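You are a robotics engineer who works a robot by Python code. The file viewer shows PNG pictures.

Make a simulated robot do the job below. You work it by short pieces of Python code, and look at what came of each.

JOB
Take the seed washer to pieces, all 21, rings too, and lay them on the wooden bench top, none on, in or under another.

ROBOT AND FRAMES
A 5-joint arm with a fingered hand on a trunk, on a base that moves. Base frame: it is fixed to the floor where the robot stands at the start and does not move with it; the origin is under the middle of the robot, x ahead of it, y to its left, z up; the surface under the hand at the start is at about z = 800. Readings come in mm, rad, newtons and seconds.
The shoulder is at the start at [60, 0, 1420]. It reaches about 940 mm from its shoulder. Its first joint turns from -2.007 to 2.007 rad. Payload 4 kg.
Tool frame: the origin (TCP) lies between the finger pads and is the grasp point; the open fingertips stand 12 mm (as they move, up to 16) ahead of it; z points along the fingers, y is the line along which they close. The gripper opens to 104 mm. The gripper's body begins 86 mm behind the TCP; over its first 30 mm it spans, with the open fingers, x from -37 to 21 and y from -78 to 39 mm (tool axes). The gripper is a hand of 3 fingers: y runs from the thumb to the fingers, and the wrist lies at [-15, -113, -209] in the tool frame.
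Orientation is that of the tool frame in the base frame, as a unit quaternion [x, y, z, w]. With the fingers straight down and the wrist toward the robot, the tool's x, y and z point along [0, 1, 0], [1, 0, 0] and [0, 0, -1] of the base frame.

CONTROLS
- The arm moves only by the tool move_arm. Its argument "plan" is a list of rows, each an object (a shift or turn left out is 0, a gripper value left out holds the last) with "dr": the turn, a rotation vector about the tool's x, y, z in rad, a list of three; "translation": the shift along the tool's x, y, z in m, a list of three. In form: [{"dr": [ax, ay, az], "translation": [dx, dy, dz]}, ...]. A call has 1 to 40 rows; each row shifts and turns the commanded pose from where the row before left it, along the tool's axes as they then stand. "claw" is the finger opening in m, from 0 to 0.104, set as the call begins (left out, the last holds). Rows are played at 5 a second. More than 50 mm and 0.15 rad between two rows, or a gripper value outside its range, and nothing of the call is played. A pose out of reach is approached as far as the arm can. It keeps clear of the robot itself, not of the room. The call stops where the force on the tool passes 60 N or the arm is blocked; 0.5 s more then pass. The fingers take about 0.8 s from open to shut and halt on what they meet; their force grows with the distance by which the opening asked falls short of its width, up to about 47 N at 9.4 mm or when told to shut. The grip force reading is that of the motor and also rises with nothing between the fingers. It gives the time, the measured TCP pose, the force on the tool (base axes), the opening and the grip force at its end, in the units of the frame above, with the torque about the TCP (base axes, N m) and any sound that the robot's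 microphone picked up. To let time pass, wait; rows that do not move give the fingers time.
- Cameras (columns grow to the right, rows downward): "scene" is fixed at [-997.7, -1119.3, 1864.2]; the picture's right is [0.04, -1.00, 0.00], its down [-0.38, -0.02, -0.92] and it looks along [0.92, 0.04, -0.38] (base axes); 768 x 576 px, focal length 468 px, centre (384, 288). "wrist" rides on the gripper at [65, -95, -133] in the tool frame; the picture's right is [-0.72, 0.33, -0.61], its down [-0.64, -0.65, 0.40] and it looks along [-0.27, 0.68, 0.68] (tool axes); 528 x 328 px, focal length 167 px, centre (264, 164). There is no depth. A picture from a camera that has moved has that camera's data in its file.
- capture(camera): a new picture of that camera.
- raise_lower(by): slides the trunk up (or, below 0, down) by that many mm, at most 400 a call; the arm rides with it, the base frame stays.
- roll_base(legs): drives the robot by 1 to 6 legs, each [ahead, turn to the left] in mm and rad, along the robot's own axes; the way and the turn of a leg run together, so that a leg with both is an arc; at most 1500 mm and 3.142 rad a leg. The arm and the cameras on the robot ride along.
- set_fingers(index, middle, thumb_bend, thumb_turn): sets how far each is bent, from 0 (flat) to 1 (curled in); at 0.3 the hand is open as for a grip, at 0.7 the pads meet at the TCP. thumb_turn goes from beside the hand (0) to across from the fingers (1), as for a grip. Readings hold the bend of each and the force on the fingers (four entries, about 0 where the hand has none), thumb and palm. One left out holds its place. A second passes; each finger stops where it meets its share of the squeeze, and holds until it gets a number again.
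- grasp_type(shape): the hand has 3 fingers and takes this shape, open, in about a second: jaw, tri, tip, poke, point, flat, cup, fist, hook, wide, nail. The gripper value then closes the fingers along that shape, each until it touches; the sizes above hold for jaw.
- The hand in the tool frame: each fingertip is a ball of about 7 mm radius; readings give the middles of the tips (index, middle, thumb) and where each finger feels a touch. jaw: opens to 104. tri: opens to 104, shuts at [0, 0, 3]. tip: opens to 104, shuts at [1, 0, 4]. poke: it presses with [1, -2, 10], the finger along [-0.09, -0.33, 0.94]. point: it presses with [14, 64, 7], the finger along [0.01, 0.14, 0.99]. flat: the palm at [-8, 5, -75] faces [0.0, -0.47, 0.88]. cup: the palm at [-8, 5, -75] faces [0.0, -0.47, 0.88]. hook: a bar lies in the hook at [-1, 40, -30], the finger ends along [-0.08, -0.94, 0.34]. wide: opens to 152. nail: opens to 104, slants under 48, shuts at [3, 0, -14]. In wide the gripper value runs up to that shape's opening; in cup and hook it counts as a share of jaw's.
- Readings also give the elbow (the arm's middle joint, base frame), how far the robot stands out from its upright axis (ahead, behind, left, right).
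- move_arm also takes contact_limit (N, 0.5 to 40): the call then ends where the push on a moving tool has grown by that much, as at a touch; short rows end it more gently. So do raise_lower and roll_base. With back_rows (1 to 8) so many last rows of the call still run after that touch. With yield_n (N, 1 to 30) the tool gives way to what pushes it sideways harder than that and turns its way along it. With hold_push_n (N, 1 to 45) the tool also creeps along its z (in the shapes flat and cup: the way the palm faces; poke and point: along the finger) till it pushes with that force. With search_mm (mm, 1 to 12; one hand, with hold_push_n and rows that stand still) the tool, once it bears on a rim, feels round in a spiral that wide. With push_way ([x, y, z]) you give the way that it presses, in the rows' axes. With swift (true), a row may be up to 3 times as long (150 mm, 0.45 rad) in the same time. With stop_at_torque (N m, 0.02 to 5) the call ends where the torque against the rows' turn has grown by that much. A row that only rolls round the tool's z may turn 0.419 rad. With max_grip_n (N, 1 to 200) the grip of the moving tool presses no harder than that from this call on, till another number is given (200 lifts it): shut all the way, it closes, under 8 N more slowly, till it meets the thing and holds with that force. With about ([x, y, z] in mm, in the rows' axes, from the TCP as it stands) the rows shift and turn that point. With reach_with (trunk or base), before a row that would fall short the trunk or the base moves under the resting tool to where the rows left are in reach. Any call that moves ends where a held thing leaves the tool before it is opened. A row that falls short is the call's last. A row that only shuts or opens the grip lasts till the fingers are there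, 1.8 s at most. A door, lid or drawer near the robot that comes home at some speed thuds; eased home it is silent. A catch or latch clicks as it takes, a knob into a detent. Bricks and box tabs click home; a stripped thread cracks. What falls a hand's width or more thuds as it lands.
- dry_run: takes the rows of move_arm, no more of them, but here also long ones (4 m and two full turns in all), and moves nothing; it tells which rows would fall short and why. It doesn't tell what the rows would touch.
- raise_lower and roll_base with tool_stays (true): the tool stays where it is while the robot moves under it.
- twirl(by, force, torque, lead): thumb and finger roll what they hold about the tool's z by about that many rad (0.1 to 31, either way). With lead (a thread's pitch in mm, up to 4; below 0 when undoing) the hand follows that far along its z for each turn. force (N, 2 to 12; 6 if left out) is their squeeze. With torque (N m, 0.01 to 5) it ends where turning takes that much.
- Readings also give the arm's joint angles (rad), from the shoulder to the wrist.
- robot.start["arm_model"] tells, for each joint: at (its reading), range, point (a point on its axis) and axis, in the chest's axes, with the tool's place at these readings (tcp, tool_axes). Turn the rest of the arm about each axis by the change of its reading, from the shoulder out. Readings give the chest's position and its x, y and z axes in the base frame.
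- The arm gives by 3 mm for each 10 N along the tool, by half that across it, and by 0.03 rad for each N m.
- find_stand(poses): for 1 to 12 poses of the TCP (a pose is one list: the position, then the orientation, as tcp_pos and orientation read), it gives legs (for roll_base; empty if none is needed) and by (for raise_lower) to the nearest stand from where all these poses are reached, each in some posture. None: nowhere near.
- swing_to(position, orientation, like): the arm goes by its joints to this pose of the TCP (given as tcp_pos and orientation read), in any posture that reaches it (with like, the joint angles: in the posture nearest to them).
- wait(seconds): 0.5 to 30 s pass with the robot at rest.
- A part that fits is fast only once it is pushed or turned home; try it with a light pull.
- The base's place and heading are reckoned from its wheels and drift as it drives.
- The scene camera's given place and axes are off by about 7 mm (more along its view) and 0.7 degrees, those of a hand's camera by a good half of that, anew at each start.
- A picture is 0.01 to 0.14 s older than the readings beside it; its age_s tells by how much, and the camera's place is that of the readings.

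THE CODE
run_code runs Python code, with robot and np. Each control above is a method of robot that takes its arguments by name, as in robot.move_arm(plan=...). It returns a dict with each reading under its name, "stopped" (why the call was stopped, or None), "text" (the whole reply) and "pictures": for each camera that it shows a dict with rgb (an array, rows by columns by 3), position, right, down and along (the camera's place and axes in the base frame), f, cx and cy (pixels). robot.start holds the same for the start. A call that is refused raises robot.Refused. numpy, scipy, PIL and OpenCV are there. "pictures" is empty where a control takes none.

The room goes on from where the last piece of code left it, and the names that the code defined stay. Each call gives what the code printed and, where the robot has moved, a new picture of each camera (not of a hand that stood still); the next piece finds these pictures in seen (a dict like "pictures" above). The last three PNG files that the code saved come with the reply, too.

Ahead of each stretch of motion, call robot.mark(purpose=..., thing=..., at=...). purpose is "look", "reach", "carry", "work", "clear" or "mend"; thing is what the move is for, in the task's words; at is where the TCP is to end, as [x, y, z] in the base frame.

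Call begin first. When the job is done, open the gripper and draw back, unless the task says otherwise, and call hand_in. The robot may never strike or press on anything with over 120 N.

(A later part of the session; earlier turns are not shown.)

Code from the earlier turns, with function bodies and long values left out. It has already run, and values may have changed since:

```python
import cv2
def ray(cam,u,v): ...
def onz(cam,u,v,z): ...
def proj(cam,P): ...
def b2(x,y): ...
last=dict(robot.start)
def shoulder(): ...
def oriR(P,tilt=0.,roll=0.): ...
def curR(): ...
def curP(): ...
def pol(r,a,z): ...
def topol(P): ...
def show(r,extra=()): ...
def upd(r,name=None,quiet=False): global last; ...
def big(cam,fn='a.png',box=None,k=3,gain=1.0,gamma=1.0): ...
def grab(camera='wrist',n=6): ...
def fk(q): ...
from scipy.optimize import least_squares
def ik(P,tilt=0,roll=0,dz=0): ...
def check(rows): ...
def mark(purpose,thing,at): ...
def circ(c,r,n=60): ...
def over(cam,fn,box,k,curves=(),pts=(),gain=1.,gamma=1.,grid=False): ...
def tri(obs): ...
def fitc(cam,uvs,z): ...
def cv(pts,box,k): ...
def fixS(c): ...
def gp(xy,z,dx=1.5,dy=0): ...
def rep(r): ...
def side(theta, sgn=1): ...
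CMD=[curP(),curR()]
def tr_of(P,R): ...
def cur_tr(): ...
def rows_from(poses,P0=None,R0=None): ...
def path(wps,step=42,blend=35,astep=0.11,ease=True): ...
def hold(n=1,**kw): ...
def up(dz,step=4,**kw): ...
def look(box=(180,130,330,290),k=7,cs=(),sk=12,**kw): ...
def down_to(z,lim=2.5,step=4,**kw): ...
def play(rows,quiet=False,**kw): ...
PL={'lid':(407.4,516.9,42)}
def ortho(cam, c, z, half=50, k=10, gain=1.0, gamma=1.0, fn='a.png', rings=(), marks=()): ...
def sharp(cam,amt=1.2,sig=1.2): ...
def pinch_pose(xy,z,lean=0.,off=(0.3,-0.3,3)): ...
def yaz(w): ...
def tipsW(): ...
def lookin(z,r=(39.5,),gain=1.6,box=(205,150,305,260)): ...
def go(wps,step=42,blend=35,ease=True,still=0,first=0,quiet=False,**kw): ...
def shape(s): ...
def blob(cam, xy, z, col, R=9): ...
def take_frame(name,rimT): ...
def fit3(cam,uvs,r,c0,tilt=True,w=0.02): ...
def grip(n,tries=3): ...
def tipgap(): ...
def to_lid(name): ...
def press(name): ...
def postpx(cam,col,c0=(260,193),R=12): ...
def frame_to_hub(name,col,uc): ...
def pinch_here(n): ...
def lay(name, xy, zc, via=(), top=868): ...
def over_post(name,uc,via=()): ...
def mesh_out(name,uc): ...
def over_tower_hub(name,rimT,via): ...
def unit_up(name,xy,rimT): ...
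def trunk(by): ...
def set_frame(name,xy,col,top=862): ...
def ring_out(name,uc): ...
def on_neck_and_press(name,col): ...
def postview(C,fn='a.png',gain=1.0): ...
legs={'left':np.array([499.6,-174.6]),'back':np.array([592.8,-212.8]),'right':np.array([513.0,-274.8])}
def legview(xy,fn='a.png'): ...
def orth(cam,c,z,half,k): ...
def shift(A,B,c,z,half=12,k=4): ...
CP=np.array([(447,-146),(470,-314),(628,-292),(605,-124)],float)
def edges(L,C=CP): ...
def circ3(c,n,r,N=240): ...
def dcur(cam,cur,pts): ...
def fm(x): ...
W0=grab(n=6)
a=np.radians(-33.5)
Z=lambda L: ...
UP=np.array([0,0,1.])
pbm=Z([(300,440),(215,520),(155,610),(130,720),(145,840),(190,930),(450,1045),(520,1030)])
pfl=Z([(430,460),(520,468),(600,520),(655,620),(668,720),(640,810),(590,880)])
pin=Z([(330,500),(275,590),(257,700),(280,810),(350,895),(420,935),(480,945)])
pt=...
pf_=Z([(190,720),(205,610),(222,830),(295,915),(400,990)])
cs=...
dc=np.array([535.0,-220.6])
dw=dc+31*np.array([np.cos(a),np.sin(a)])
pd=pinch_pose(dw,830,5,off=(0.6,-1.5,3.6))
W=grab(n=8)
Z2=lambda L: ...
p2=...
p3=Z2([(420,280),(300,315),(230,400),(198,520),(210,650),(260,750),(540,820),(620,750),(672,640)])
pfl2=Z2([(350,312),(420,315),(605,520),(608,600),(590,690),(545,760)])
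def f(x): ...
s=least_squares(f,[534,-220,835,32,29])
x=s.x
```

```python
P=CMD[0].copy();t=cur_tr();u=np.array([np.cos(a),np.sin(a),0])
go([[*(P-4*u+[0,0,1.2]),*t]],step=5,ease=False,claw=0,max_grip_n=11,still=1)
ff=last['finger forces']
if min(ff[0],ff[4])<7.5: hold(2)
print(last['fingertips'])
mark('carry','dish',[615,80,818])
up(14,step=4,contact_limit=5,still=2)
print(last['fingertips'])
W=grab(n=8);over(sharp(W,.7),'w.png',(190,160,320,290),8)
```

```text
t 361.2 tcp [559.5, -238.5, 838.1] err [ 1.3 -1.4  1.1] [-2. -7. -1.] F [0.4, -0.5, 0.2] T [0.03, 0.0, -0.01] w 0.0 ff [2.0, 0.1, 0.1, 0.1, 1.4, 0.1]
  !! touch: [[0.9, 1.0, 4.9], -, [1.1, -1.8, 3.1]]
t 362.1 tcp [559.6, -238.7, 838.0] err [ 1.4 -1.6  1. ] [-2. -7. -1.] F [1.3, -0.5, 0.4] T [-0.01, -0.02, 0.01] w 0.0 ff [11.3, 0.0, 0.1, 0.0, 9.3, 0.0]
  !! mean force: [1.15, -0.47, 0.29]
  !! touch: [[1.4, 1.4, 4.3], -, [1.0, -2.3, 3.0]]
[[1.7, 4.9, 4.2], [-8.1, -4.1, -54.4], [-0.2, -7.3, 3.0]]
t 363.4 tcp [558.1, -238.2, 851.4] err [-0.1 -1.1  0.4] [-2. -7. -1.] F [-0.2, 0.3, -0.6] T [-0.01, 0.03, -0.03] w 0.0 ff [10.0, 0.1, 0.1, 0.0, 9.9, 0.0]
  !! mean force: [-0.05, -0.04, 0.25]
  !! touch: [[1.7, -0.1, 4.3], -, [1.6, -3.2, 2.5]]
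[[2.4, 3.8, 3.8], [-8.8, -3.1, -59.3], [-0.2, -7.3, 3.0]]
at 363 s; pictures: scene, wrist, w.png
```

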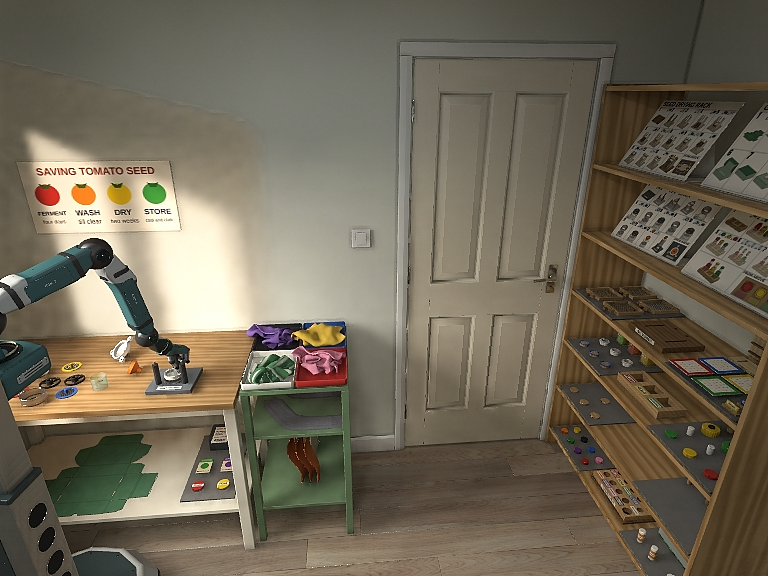

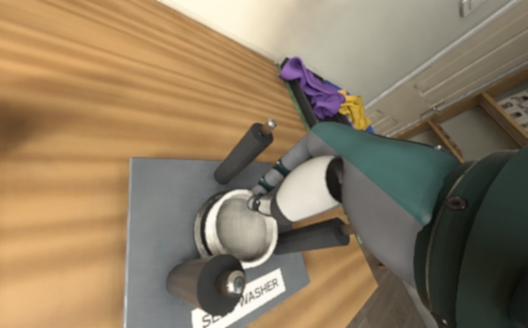

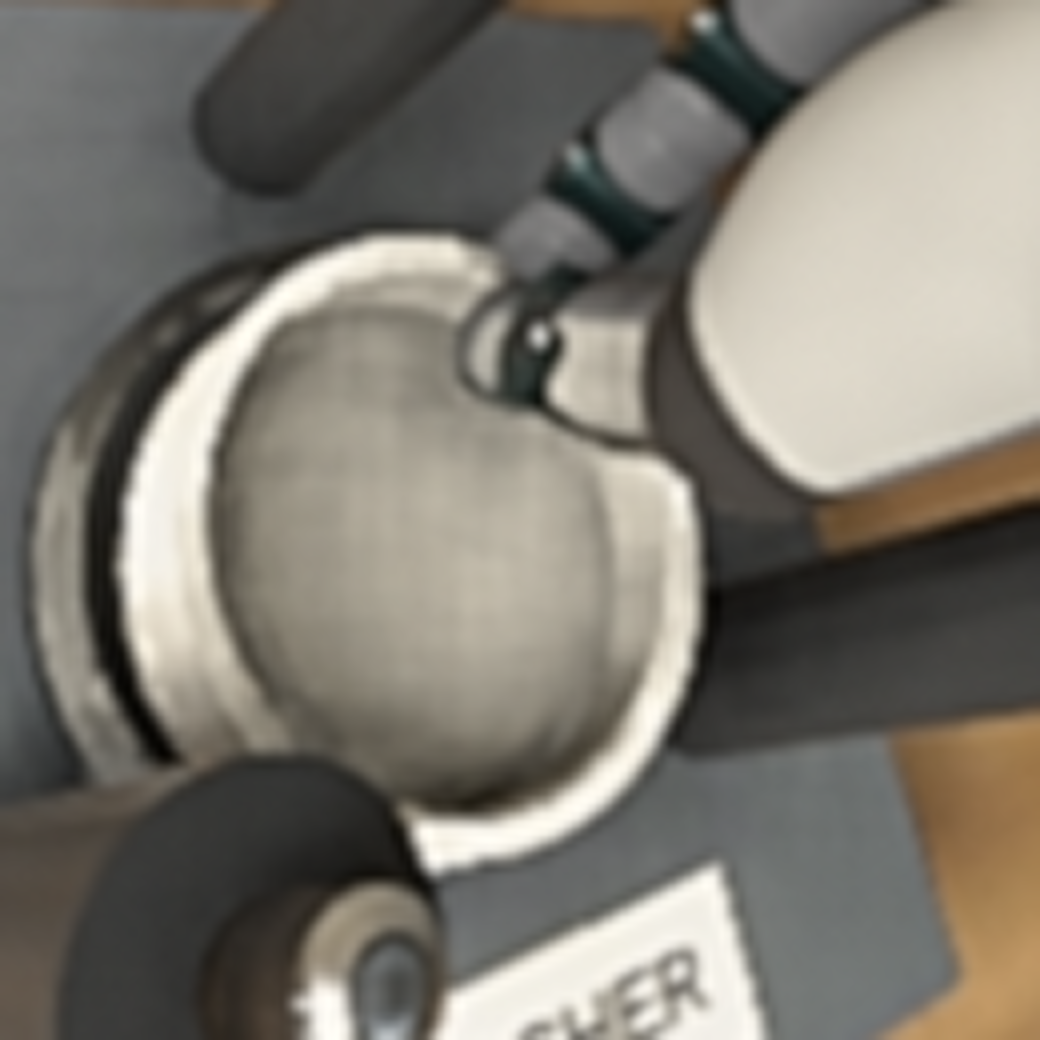

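```python
P=CMD[0].copy();t=cur_tr()
dst=np.array([720,-83])
mark('carry','dish',[dst[0],dst[1],817])
go([[P[0],P[1],958,*t],[P[0]+45,P[1]+75,958,*t],[dst[0]-8,dst[1]-5,900,*t],[dst[0],dst[1],830,*t]],step=34,blend=30)
print(last['fingertips'])
down_to(810,lim=2,step=4)
W=grab(n=8);over(sharp(W,.7),'w.png',(190,160,320,290),8)
S=fixS(grab('scene',n=8));over(sharp(S,.3),'s.png',(125,335,215,400),11,gain=1.2,gamma=.8)
```

```text
t 366.6 tcp [719.1, -84.0, 829.4] err [-0.9 -1.  -0.6] [ 1.  0. -4.] F [0.1, 0.5, 0.5] T [-0.01, -0.02, 0.0] w 0.0 ff [9.4, 0.1, 0.1, 0.0, 9.3, 0.1]
  !! touch: [[2.0, -0.1, 4.4], -, [2.7, -3.0, 3.5]]
[[3.0, 4.1, 3.6], [-8.8, -3.1, -59.3], [1.3, -6.8, 1.6]]
t 368.1 tcp [720.2, -84.4, 817.0] err [ 0.7 -0.9  0. ] [-3. -1.  3.] F [0.6, 0.0, 0.2] T [0.0, 0.0, 0.01] w 0.0 ff [10.2, 0.0, 0.0, 0.0, 10.0, 0.0]
  !! touch: [[3.4, 1.2, 3.6], -, [1.5, -2.5, 3.2]]
  !! stopped in row 5: the force on the tool changed by as much as was asked; the commanded pose now lies on the row's line, as far along as the tool got
at 368 s; pictures: scene, wrist, w.png, s.png
```

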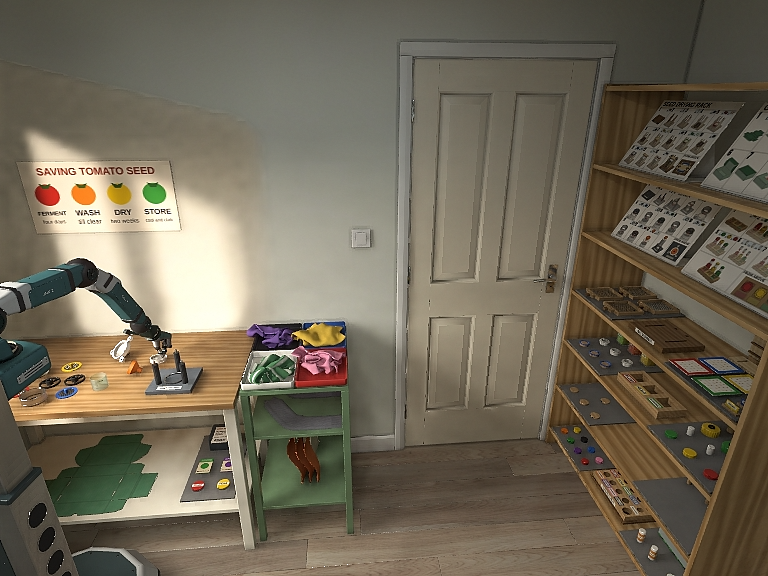

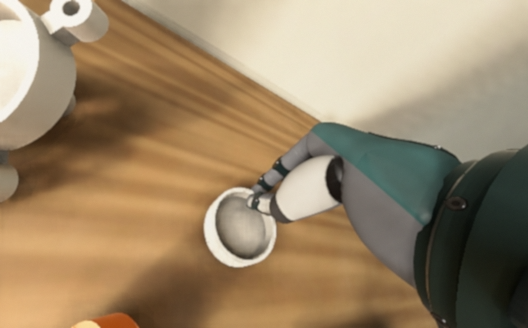

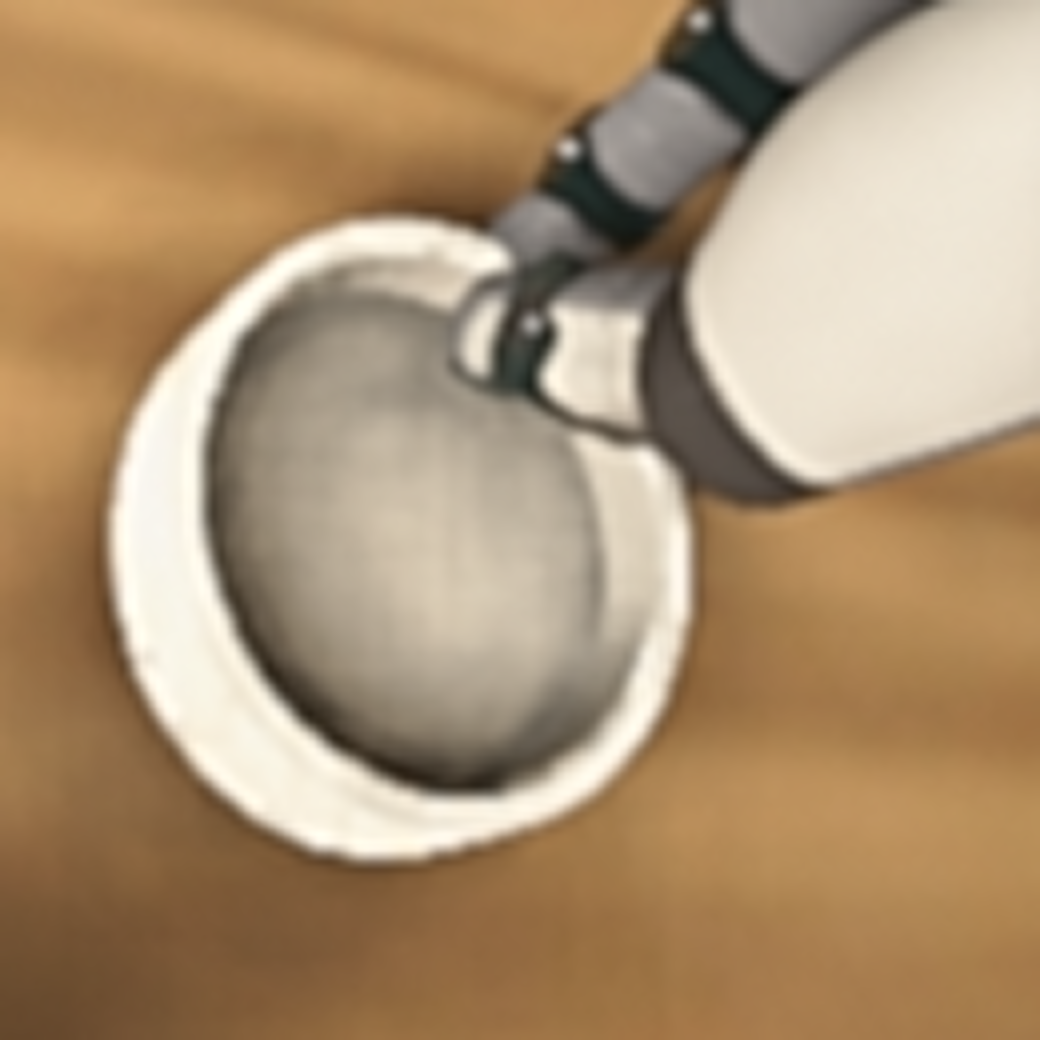

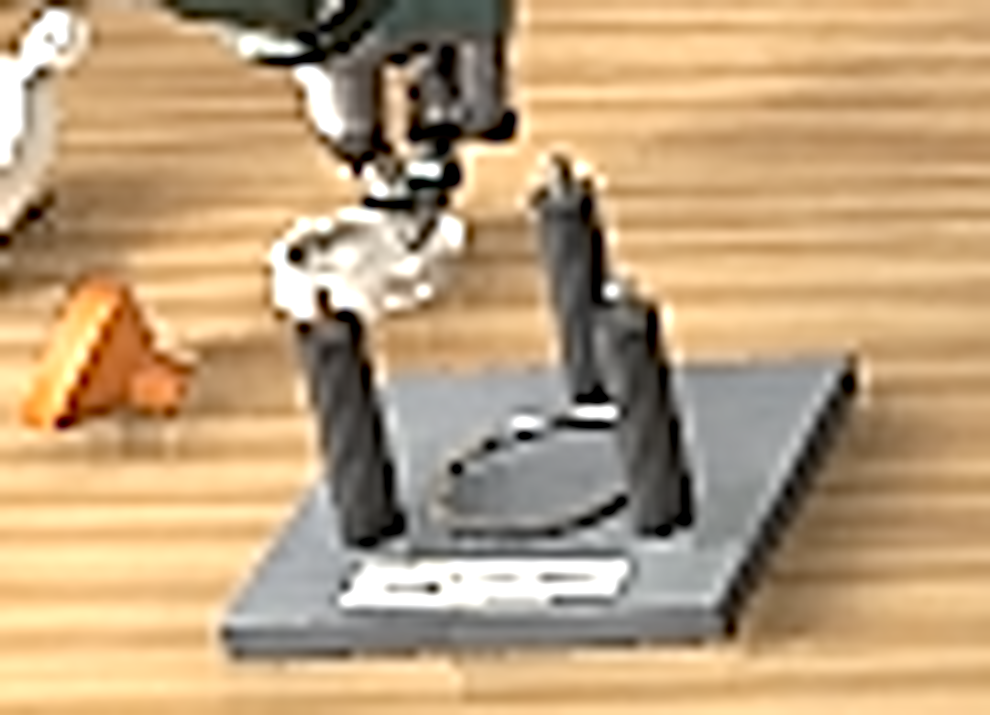

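```python
PL['dish']=(690,-78)
P=CMD[0].copy();t=cur_tr()
mark('clear','dish',[P[0],P[1],860])
go([[P[0],P[1],P[2]+40,*t]],step=20,first=2,claw=0.018,ease=False)
L=legs['left']
pl=pinch_pose(L,940,30,off=(0.5,-2,3.6))
mark('reach','leg',[pl[0],pl[1],838])
go([[P[0]-40,P[1]-5,925,*t],[560,-130,950,*(0.7*pl[3:])],pl],step=42,blend=35,claw=0.040,max_grip_n=24)
r=upd(robot.set_fingers(middle=0.38),quiet=True);print(r['text'])
W=grab(n=10)
over(sharp(W,.7),'w2.png',(130,100,360,308),5,curves=[np.c_[CP[[0,1,2,3,0]],[820]*5]]+[circ3(np.r_[L,z],UP,10) for L in legs.values() for z in (820,904)],pts=tipsW())
```

```text
t 370.0 tcp [719.0, -84.1, 856.2] err [-0.5 -0.6 -0.8] [-3. -1.  3.] F [-0.5, 0.5, -0.2] T [-0.01, -0.04, 0.01] w 19.3 ff [0.1, 0.0, 0.0, 0.0, 0.0, 0.1]
t 372.9 tcp [498.9, -177.0, 943.1] err [0.2 0.4 0.2] [-1. -5.  2.] F [-0.6, 0.2, 0.8] T [-0.01, -0.01, -0.01] w 39.9 ff [0.1, 0.0, 0.0, 0.0, 0.1, 0.0]
time_s: 374.1
tcp_pos: [498.8, -177.3, 943.1]
orientation: [0.932, 0.251, 0.252, -0.066]
contact_force: [0.1, 0.2, 0.1]
mean force: [-0.13, -0.14, 0.08]
ft_torque: [-0.02, 0.03, 0.0]
gripper_width: 40.1
grip_force: 0.0
shape: fingers
bend: [0.54, 0.77, 0.54, 1.0]
finger forces: [0.0, 0.0, 0.0, 0.0, 0.1, 0.1]
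fingertips: [[0.5, 26.9, 4.1], [-10.2, 8.6, -19.0], [0.0, -28.4, 2.6]]
joint angles: [0.459, 0.951, 0.0, 2.257, 0.0, -0.878, 0.766]
elbow: [326.9, -132.0, 1472.0]
trunk travel left (down, up): [-818.0, 172.0]
robot x, y, heading: [-0.7, 0.7, -0.0]
stands out: [526.0, 286.0, 326.0, 326.0]
chest position: [0.6, 0.9, 1305.3]
chest axes: [[1.0, 0.0, 0.0], [0.0, 1.0, 0.0], [0.0, 0.0, 1.0]]
at 374 s; pictures: scene, wrist, w2.png
```

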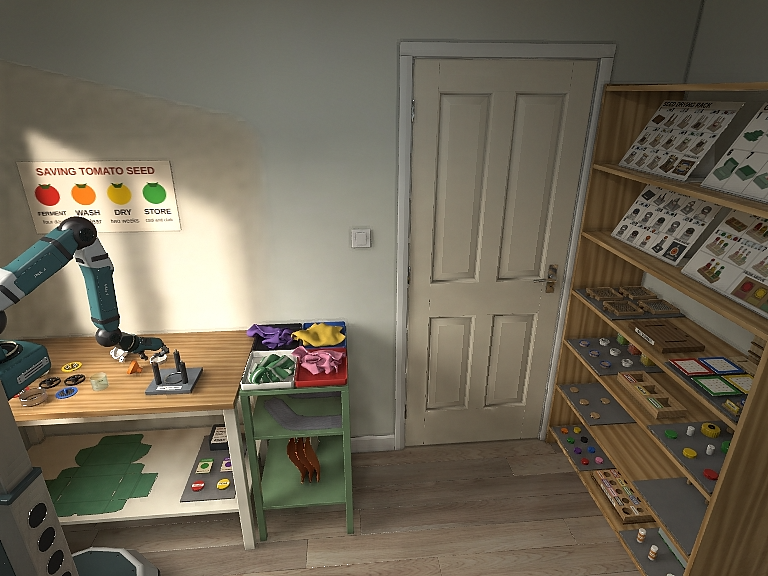

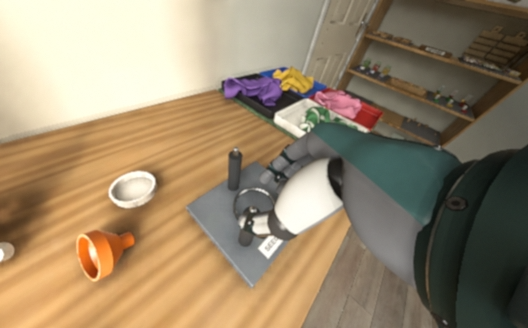

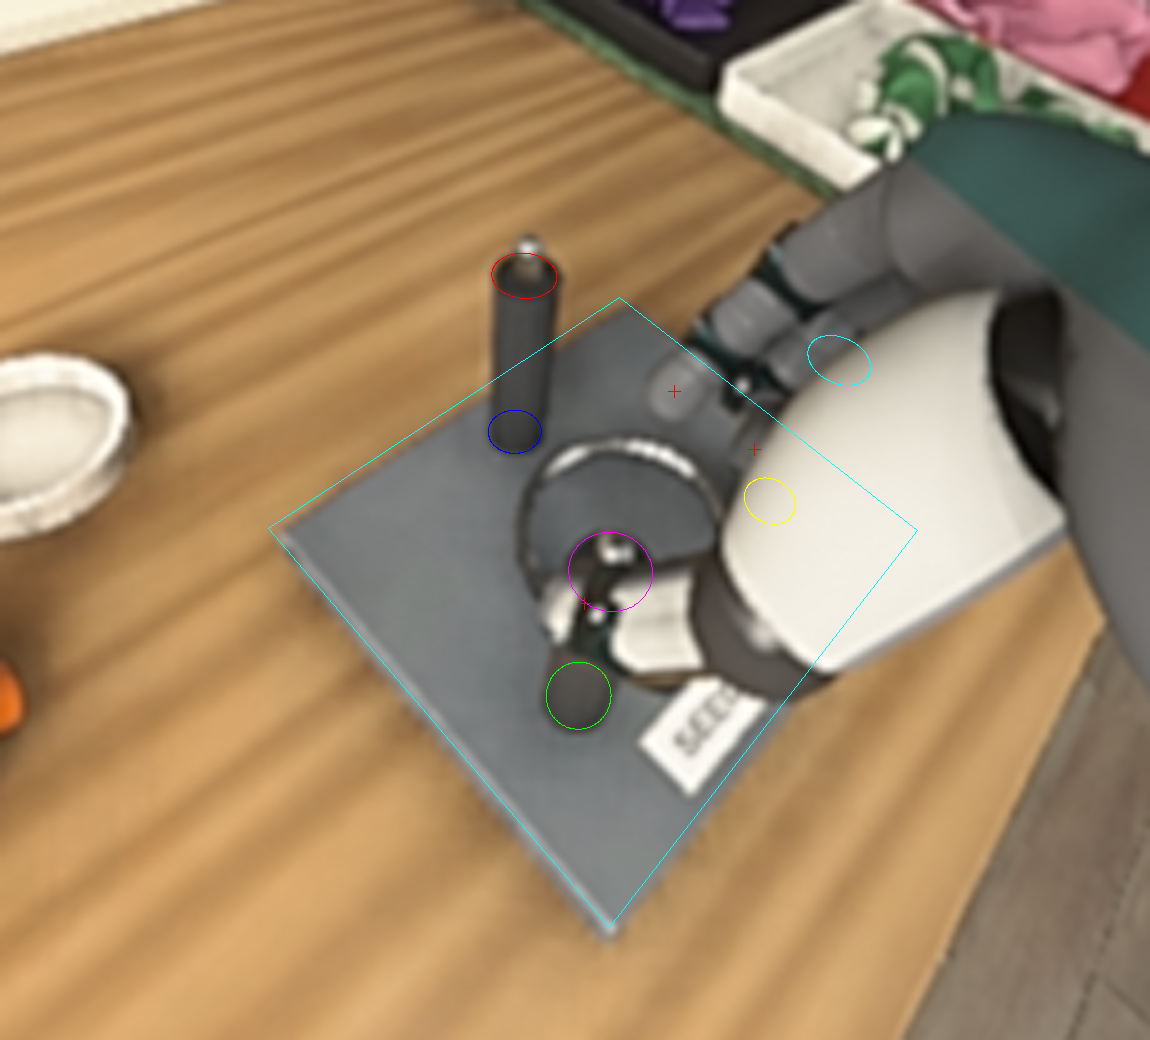

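```python
r=robot.capture(camera='wrist');print(r['text'])
```

```text
taken
at 374 s; pictures: none, as the robot has not moved
```

```python
r=upd(robot.wait(seconds=0.5),quiet=True);print(r['bend'],r['fingertips'],r['finger forces'])
```

```text
[0.54, 0.63, 0.55, 1.0] [[0.2, 26.8, 4.7], [-10.7, 26.5, -9.6], [0.0, -28.4, 2.6]] [0.0, 0.1, 0.1, 0.0, 0.0, 0.0]
at 375 s; pictures: scene, wrist
```

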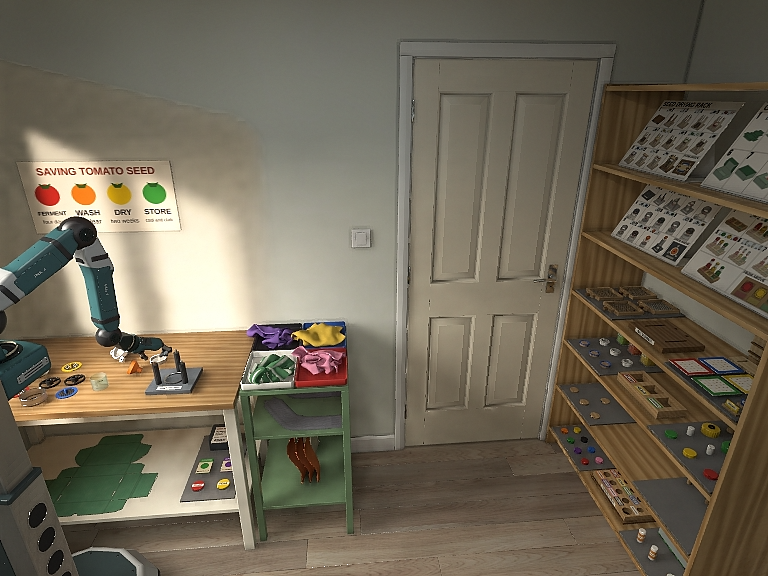

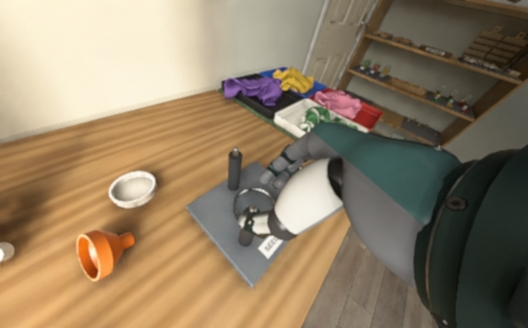

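```python
L=legs['left']+[0.3,-0.5]
pl=pinch_pose(L,853,30,off=(0.3,-1,3.6))
go([pl],step=16)
print(last['bend'],last['fingertips'],np.round(tipsW(),1))
W=grab(n=10)
over(sharp(W,.7),'w2.png',(170,110,330,290),6,curves=[np.c_[CP[[0,1,2,3,0]],[820]*5]]+[circ3(np.r_[L,z],UP,10) for L in legs.values() for z in (820,904)],pts=tipsW(),gain=1.3,gamma=.8)
```

```text
t 376.5 tcp [499.5, -176.2, 855.4] err [ 0.9  0.8 -0.6] [-1. -5.  1.] F [1.0, -0.3, -0.5] T [-0.01, 0.05, 0.02] w 39.8 ff [0.0, 0.1, 0.0, 0.1, 0.0, 0.0]
[0.54, 0.38, 0.54, 1.0] [[0.2, 26.8, 4.7], [-10.8, 48.2, 3.6], [0.0, -28.4, 2.6]] [[ 515.1 -198.1  851.5]
 [ 517.2 -221.7  847. ]
 [ 486.4 -151.   853.1]]
at 377 s; pictures: scene, wrist, w2.png
```

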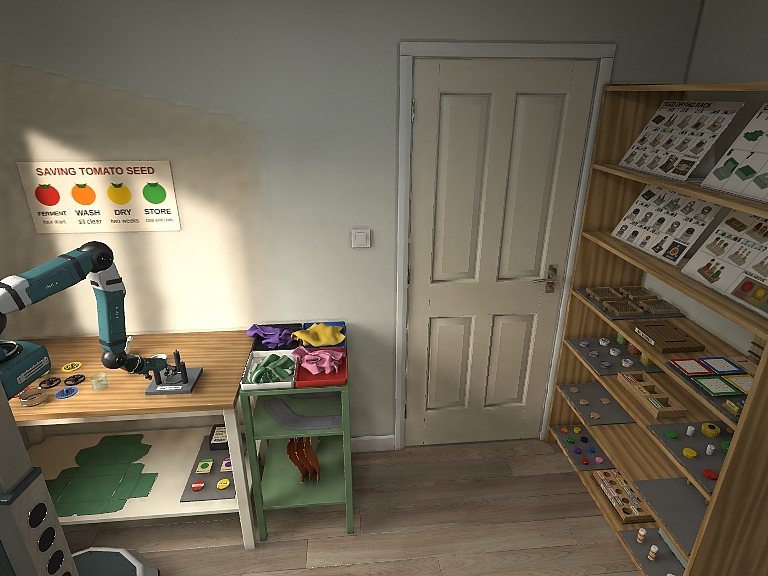

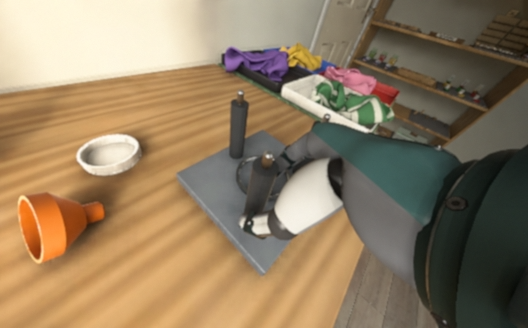

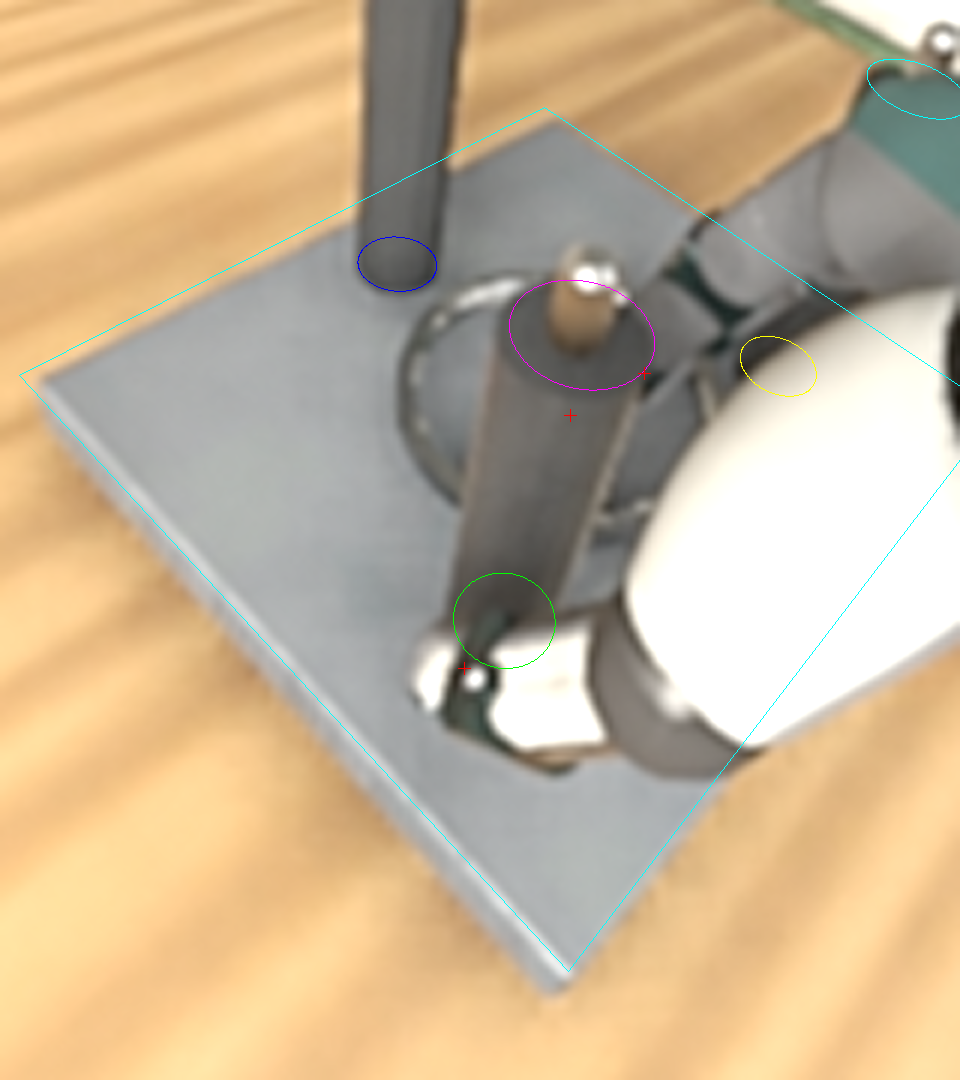

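```python
def dip_pose(c,az,dip,off,t0):
    # pose whose tool point off lies at c, tool y at azimuth az and dipping by dip (deg)
    def f(x):
        R=oriR(x[:3],x[3],x[4]);y=R[:,1]
        return np.r_[x[:3]+R@np.array(off)-c,100*(np.arctan2(y[1],y[0])-np.radians(az)),100*(y[2]+np.sin(np.radians(dip)))]
    return least_squares(f,np.r_[c,t0]).x
def lean_of(p):
    R=oriR(p[:3],*p[3:]);return round(np.degrees(np.arctan2(R[2,0],-R[2,2])),1)
R=CMD[1];AZ=np.degrees(np.arctan2(R[1,1],R[0,1]));print(AZ)
OFFL=np.array([0.2,-1,3.6]);MID=np.array([-10.8,48.2,3.6])
Lc=np.array([499.9,-175.1])
for d in (0,3,7,11,15,19):
    p=dip_pose(np.r_[Lc,835],AZ,d,OFFL,cur_tr());R=oriR(p[:3],*p[3:]);print(d,np.round(p,2),lean_of(p),np.round(p[:3]+R@MID,1),ik(p[:3],*p[3:]))
mark('reach','leg',[499,-177,838])
p=dip_pose(np.r_[Lc,843],AZ,3,OFFL,cur_tr());go([p],step=10,ease=False)
down_to(p[2]-14,lim=2.5,step=3.5)
print(last['fingertips'],np.round(tipsW(),1))
```

```text
-59.9382829440885
0 [ 498.69 -176.95  838.02    0.16    0.76] 30.0 [ 516.3 -222.5  829.5] ([0.46, 1.28, 2.04, -0.98, 0.76], np.float64(0.0))
3 [ 498.87 -177.04  838.03    0.1     0.76] 27.9 [ 516.  -222.3  827.3] ([0.46, 1.25, 2.03, -0.88, 0.76], np.float64(0.0))
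7 [ 499.12 -177.15  838.03    0.01    0.76] 25.0 [ 515.5 -221.9  824.4] ([0.46, 1.21, 2.01, -0.74, 0.76], np.float64(0.0))
11 [ 499.38 -177.26  838.01   -0.08    0.75] 21.9 [ 514.9 -221.3  821.6] ([0.46, 1.18, 1.98, -0.59, 0.75], np.float64(0.0))
15 [ 499.65 -177.36  837.97   -0.16    0.73] 18.7 [ 514.2 -220.7  818.9] ([0.46, 1.16, 1.94, -0.44, 0.73], np.float64(0.0))
19 [ 499.94 -177.46  837.91   -0.25    0.72] 15.4 [ 513.5 -219.9  816.2] ([0.46, 1.15, 1.89, -0.29, 0.72], np.float64(0.0))
t 377.2 tcp [498.3, -178.3, 845.4] err [-0.6 -1.3 -0.6] [-0.  1. -1.] F [-0.4, -0.8, -0.7] T [-0.06, -0.03, 0.02] w 39.8 ff [0.1, 0.1, 0.0, 0.1, 0.1, 0.1]
t 378.4 tcp [498.0, -178.9, 840.4] err [-0.9 -1.9  0. ] [-3. -4. -2.] F [-0.4, 0.5, 3.5] T [-0.14, -0.06, 0.0] w 39.8 ff [0.0, 2.9, 0.0, 0.1, 0.0, 0.0]
  !! touch: [-, [-14.8, 49.6, 13.6], -]
  !! stopped in row 4: the force on the tool changed by as much as was asked; the commanded pose now lies on the row's line, as far along as the tool got
[[0.2, 26.8, 4.7], [-11.0, 49.3, 5.2], [0.0, -28.4, 2.6]] [[ 513.3 -200.7  835.1]
 [ 516.  -224.8  828.3]
 [ 484.8 -153.6  839.5]]
at 378 s; pictures: scene, wrist
```

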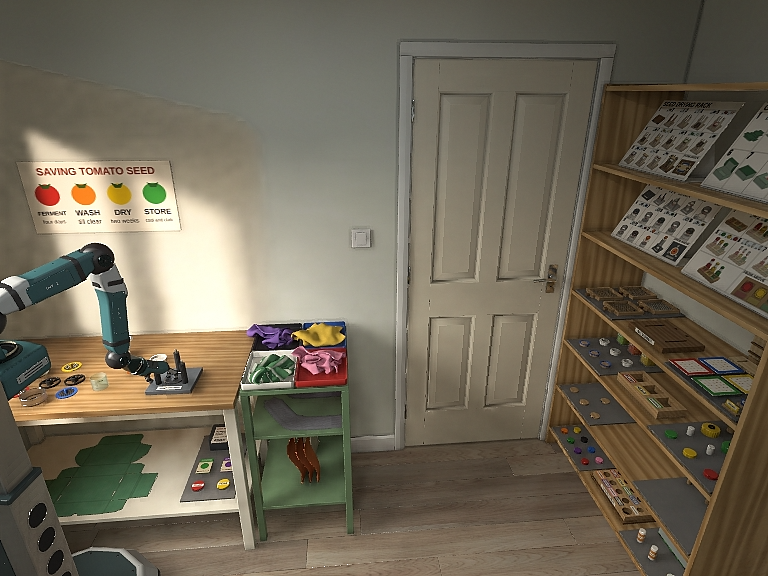

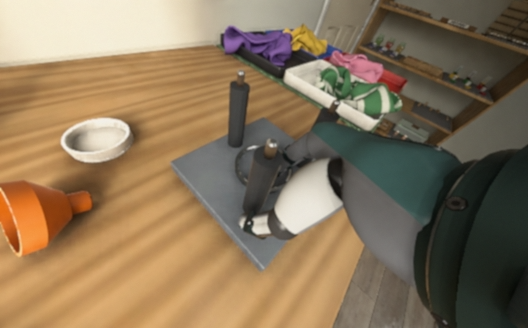

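```python
def legcheck(guess,fn='a.png',box=None):
    C=grab(n=10);c=(tipsW()[0]+tipsW()[2])/2
    uv=proj(C,np.r_[guess,870]);b=(int(uv[0])-45,int(uv[1])-55);box=box or (b[0],b[1],b[0]+90,b[1]+110)
    over(sharp(C,.7),fn,box,10,curves=[circ3(np.r_[guess,z],UP,r) for z,r in ((904,10),(c[2],10),(870,10),(917,4))],pts=tipsW(),gain=1.5,gamma=.8)
    print('tips centre',np.round(c,1),'box',box);return C,box
c=(tipsW()[0]+tipsW()[2])/2
C,box=legcheck(c[:2])
def legfit(C,guess,zs=np.arange(848,896,4)):
    # lateral place of the leg's dark silhouette, across the view direction
    d=np.r_[guess,0]-np.r_[C['position'][:2],0];d/=np.linalg.norm(d);n=np.array([-d[1],d[0],0]);s=np.arange(-18,18.01,.25)
    out=[]
    for z in zs:
        P=np.r_[guess,z]+s[:,None]*n;uv=(proj(C,P)-.5).astype(np.float32)
        v=cv2.remap(C['rgb'],uv[None,:,0],uv[None,:,1],cv2.INTER_CUBIC)[0].mean(1);g=np.gradient(v)
        l=s[np.argmin(np.where(s<-4,g,0))];r=s[np.argmax(np.where(s>4,g,0))];out.append((z,l,r))
    return n,np.array(out)
print(legfit(C,c[:2]))
```

```text
tips centre [ 499.1 -177.2  837.3] box (218, 125, 308, 235)
(array([0.82, 0.57, 0.  ]), array([[848.  , -18.  ,  13.25],
       [852.  , -18.  ,  16.75],
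       [856.  , -18.  ,  18.  ],
       [860.  , -18.  ,  12.75],
       [864.  , -18.  ,  15.25],
       [868.  , -18.  ,  17.25],
       [872.  , -15.75,  12.5 ],
       [876.  , -18.  ,  12.75],
       [880.  , -18.  ,  12.5 ],
       [884.  , -17.5 ,  12.75],
       [888.  , -18.  ,  12.75],
       [892.  , -17.  ,  12.5 ]]))
at 378 s; pictures: a.png
```

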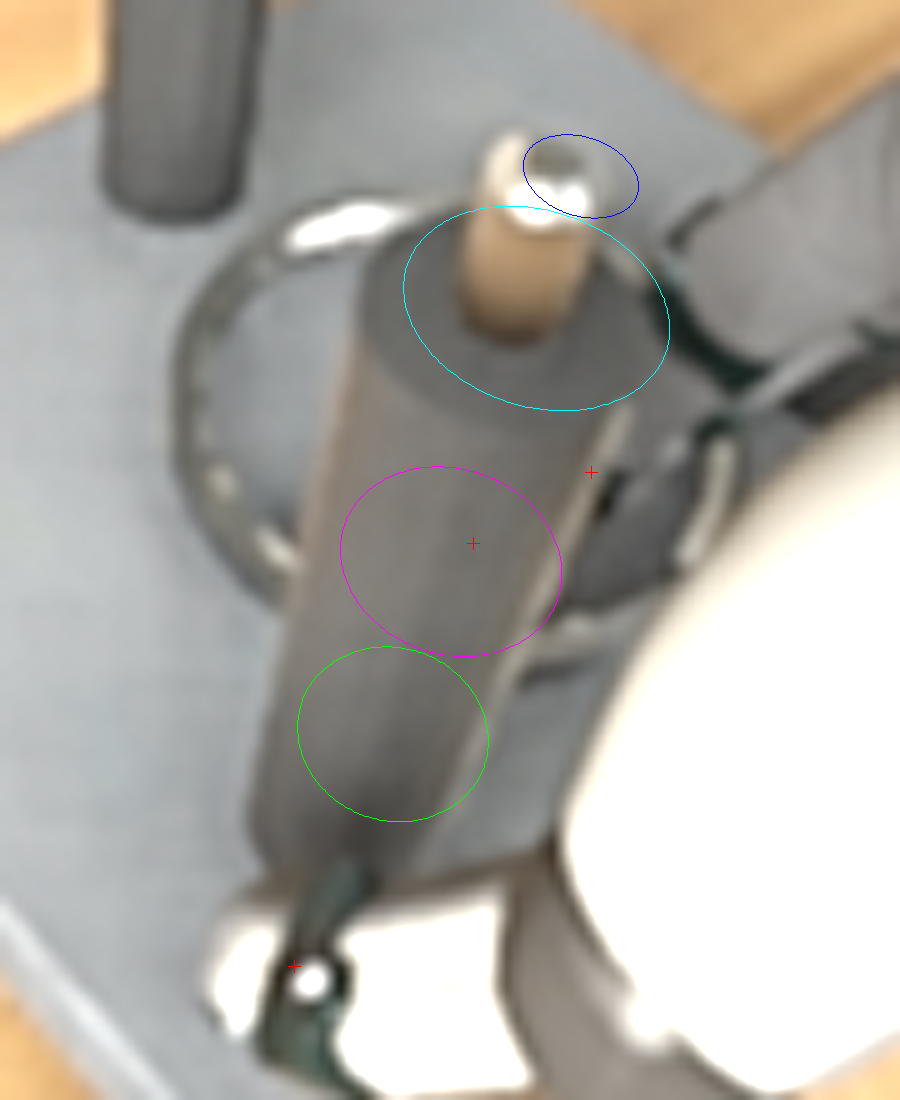

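```python
P=CMD[0].copy();t=cur_tr()
go([[P[0]+2.1,P[1]+1.4,P[2]+0.6,*t]],ease=False)
mark('work','leg',[500,-177,848])
r=upd(robot.set_fingers(index=0.8,thumb_bend=0.8),quiet=True);print(r['text'])
```

```text
t 379.1 tcp [499.2, -176.8, 839.7] err [-1.8 -1.2 -1.3] [-5. -0.  1.] F [0.4, -0.3, 0.2] T [-0.01, -0.01, 0.0] w 39.8 ff [0.1, 0.0, 0.0, 0.0, 0.1, 0.0]
time_s: 380.4
tcp_pos: [498.2, -174.7, 840.6]
orientation: [0.938, 0.25, 0.225, -0.086]
contact_force: [-3.1, 9.9, 1.6]
mean force: [-2.26, 4.3, 0.51]
ft_torque: [-0.08, 0.06, -0.05]
gripper_width: 14.0
grip_force: 15.4
shape: fingers
bend: [0.67, 0.38, 0.67, 1.0]
finger forces: [8.8, 3.4, 0.0, 0.1, 18.9, 0.1]
fingertips: [[9.9, 12.4, 2.5], [-10.4, 49.1, 4.9], [1.7, -15.6, 3.9]]
touch: [[8.4, 8.8, 1.7], [-14.1, 50.9, 13.2], [-0.1, -10.6, 3.0]]
joint angles: [0.454, 1.239, 0.0, 2.037, 0.0, -0.876, 0.759]
elbow: [357.5, -141.8, 1380.6]
trunk travel left (down, up): [-818.0, 172.0]
robot x, y, heading: [-0.7, 0.7, -0.0]
stands out: [529.0, 286.0, 326.0, 326.0]
chest position: [-1.3, 1.7, 1306.8]
chest axes: [[1.0, 0.0005, 0.0003], [-0.0005, 1.0, -0.001], [-0.0003, 0.001, 1.0]]
at 380 s; pictures: scene, wrist
```

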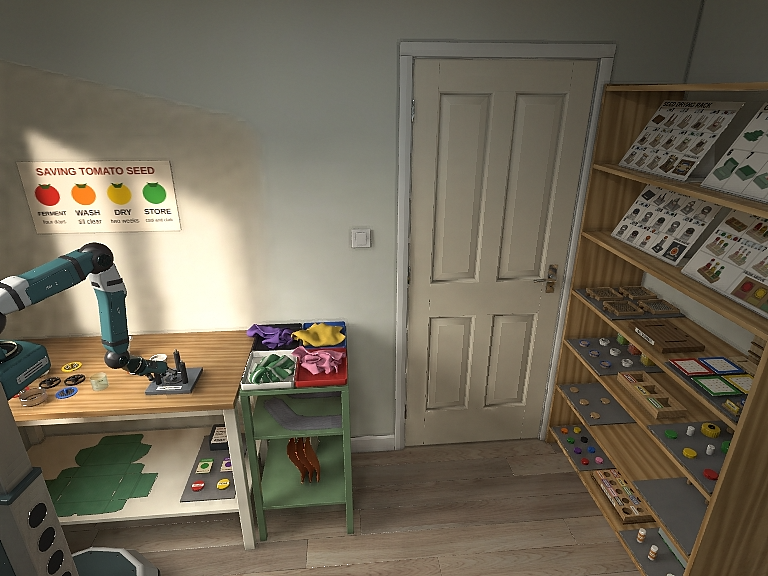

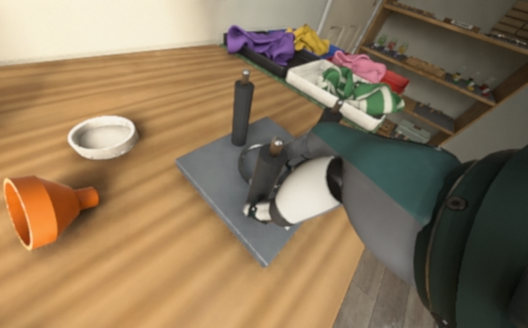

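```python
mark('mend','leg',[500,-177,841])
hold(2,claw=0.032,max_grip_n=20)
print(last['shape'],last['bend'],last['fingertips'])
c=(tipsW()[0]+tipsW()[2])/2
C,box=legcheck(c[:2])
```

```text
t 381.9 tcp [500.8, -175.6, 840.5] err [-0.2  0.  -0.5] [-4. -2.  1.] F [-0.7, -1.2, -0.3] T [0.01, -0.02, -0.01] w 34.2 ff [0.0, 0.1, 0.1, 0.0, 0.0, 0.0]
  !! mean force: [-0.73, 2.38, 0.87]
tip [0.58, 0.9, 0.57, 1.0] [[0.6, 22.3, 4.2], [-8.8, -4.1, -42.2], [1.4, -24.1, 3.7]]
tips centre [ 502.6 -173.3  837.5] box (216, 125, 306, 235)
at 382 s; pictures: scene, wrist, a.png
```

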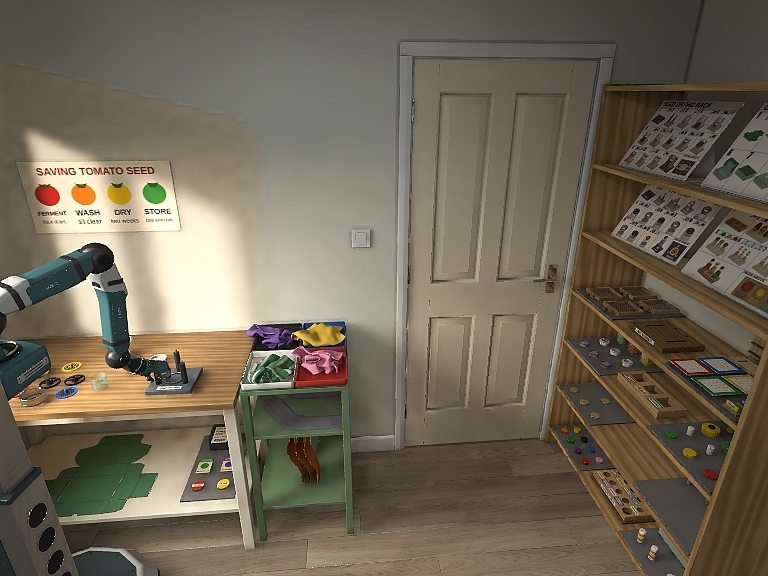

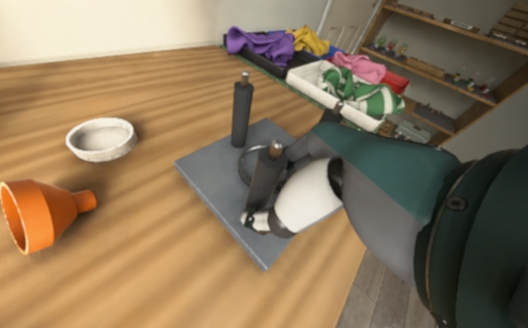

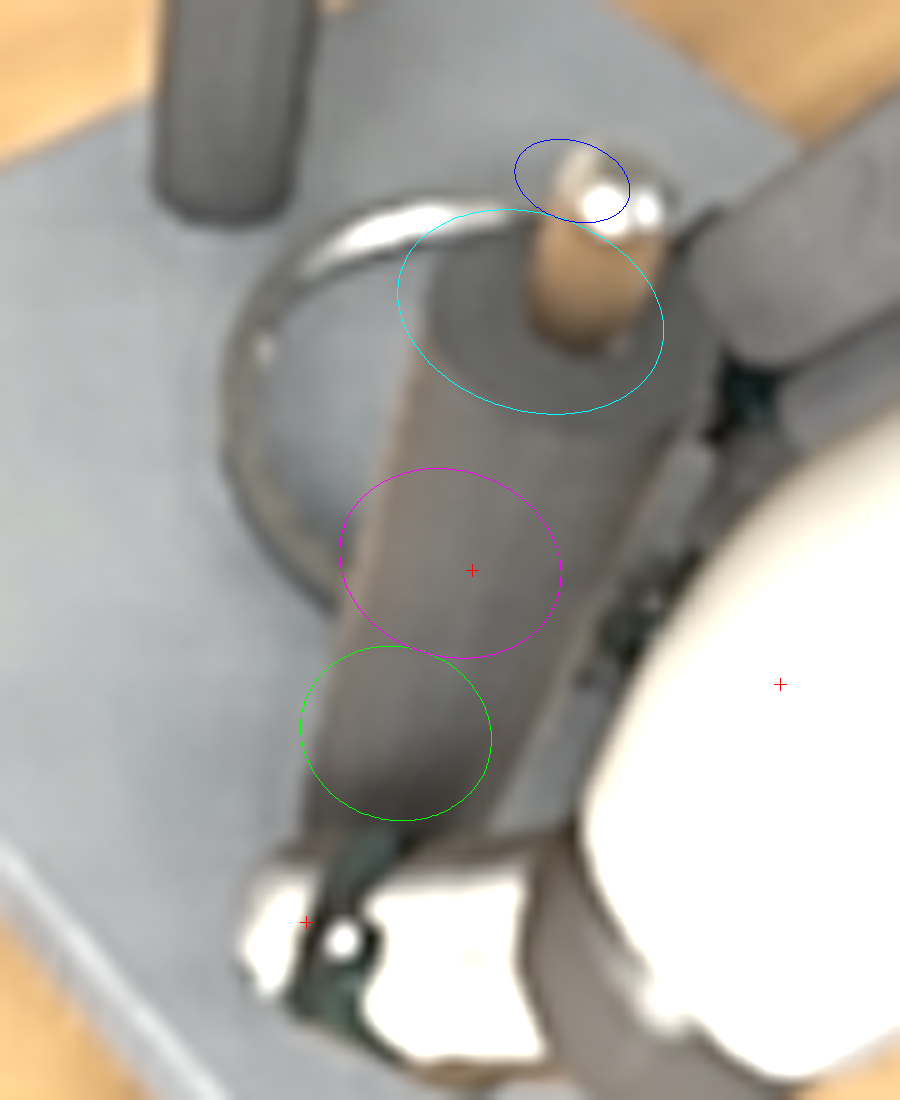

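```python
P=CMD[0].copy();t=cur_tr()
mark('work','leg',[500,-177,848])
go([[P[0]-1.8,P[1]-1.1,P[2],*t]],ease=False,claw=0,max_grip_n=20,still=1)
ff=last['finger forces']
if min(ff[0],ff[4])<13: hold(2)
print(last['bend'],last['fingertips'])
```

```text
t 382.8 tcp [499.1, -178.2, 840.6] err [-0.1 -1.5 -0.4] [-7.  1.  4.] F [-0.3, -1.7, 0.6] T [0.01, -0.01, 0.04] w 16.2 ff [2.4, 0.1, 0.0, 0.0, 0.6, 0.0]
  !! touch: [[1.5, 8.0, 4.6], -, [-0.2, -13.8, 3.5]]
t 383.7 tcp [497.0, -177.7, 841.6] err [-2.2 -1.   0.6] [-3.  5.  1.] F [-2.0, 0.5, -1.2] T [0.0, 0.04, -0.12] w 14.5 ff [17.2, 0.0, 0.1, 0.1, 18.6, 0.1]
  !! mean force: [-1.55, 0.15, 0.38]
  !! touch: [[2.8, 8.5, 3.8], -, [1.0, -14.2, 2.7]]
[0.66, 0.98, 0.62, 1.0] [[1.8, 11.4, 4.1], [-9.3, -2.9, -55.3], [0.9, -18.9, 3.3]]
at 384 s; pictures: scene, wrist
```

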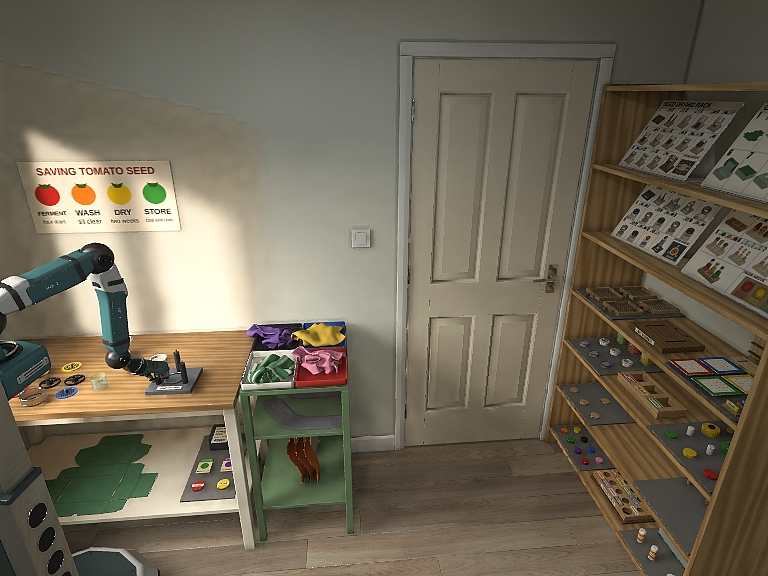

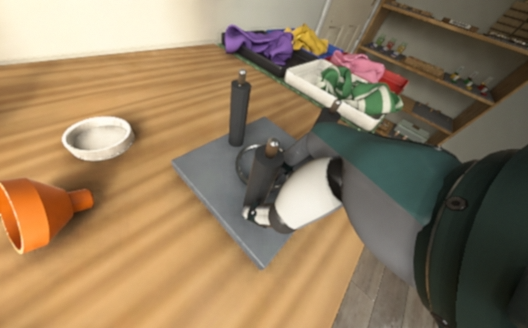

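```python
def st(r=None):
    r=r or last;print('  t',r['time_s'],'tcp',r['tcp_pos'],'F',r.get('mean force',r['contact_force']),'T',r['ft_torque'],'bend',r['bend'],'ff',r['finger forces'],'\n   tips',r['fingertips'],'touch',r.get('touch'),r.get('sound'))
r=upd(robot.set_fingers(middle=0.36),quiet=True);st()
if last['finger forces'][0]>8:
    r=upd(robot.wait(seconds=1.5),quiet=True);st()
```

```text
t 384.9 tcp [496.9, -177.6, 841.6] F [-2.87, 1.09, 0.19] T [-0.04, 0.01, -0.1] bend [0.66, 0.83, 0.62, 1.0] ff [18.1, 0.1, 0.1, 0.0, 20.0, 0.0] 
   tips [[1.8, 11.4, 4.1], [-8.3, 2.7, -32.0], [0.9, -18.9, 3.3]] touch [[3.0, 7.8, 4.0], None, [1.5, -13.4, 2.3]] None
  t 386.4 tcp [496.9, -177.6, 841.6] F [-2.41, 1.3, -0.13] T [-0.02, -0.01, -0.03] bend [0.66, 0.82, 0.62, 1.0] ff [18.0, 0.0, 0.0, 0.0, 19.9, 0.1] 
   tips [[1.8, 11.4, 4.1], [-9.7, 5.2, -30.4], [0.9, -18.9, 3.3]] touch [[3.5, 8.2, 3.6], None, [1.5, -14.1, 3.9]] None
at 386 s; pictures: scene, wrist
```

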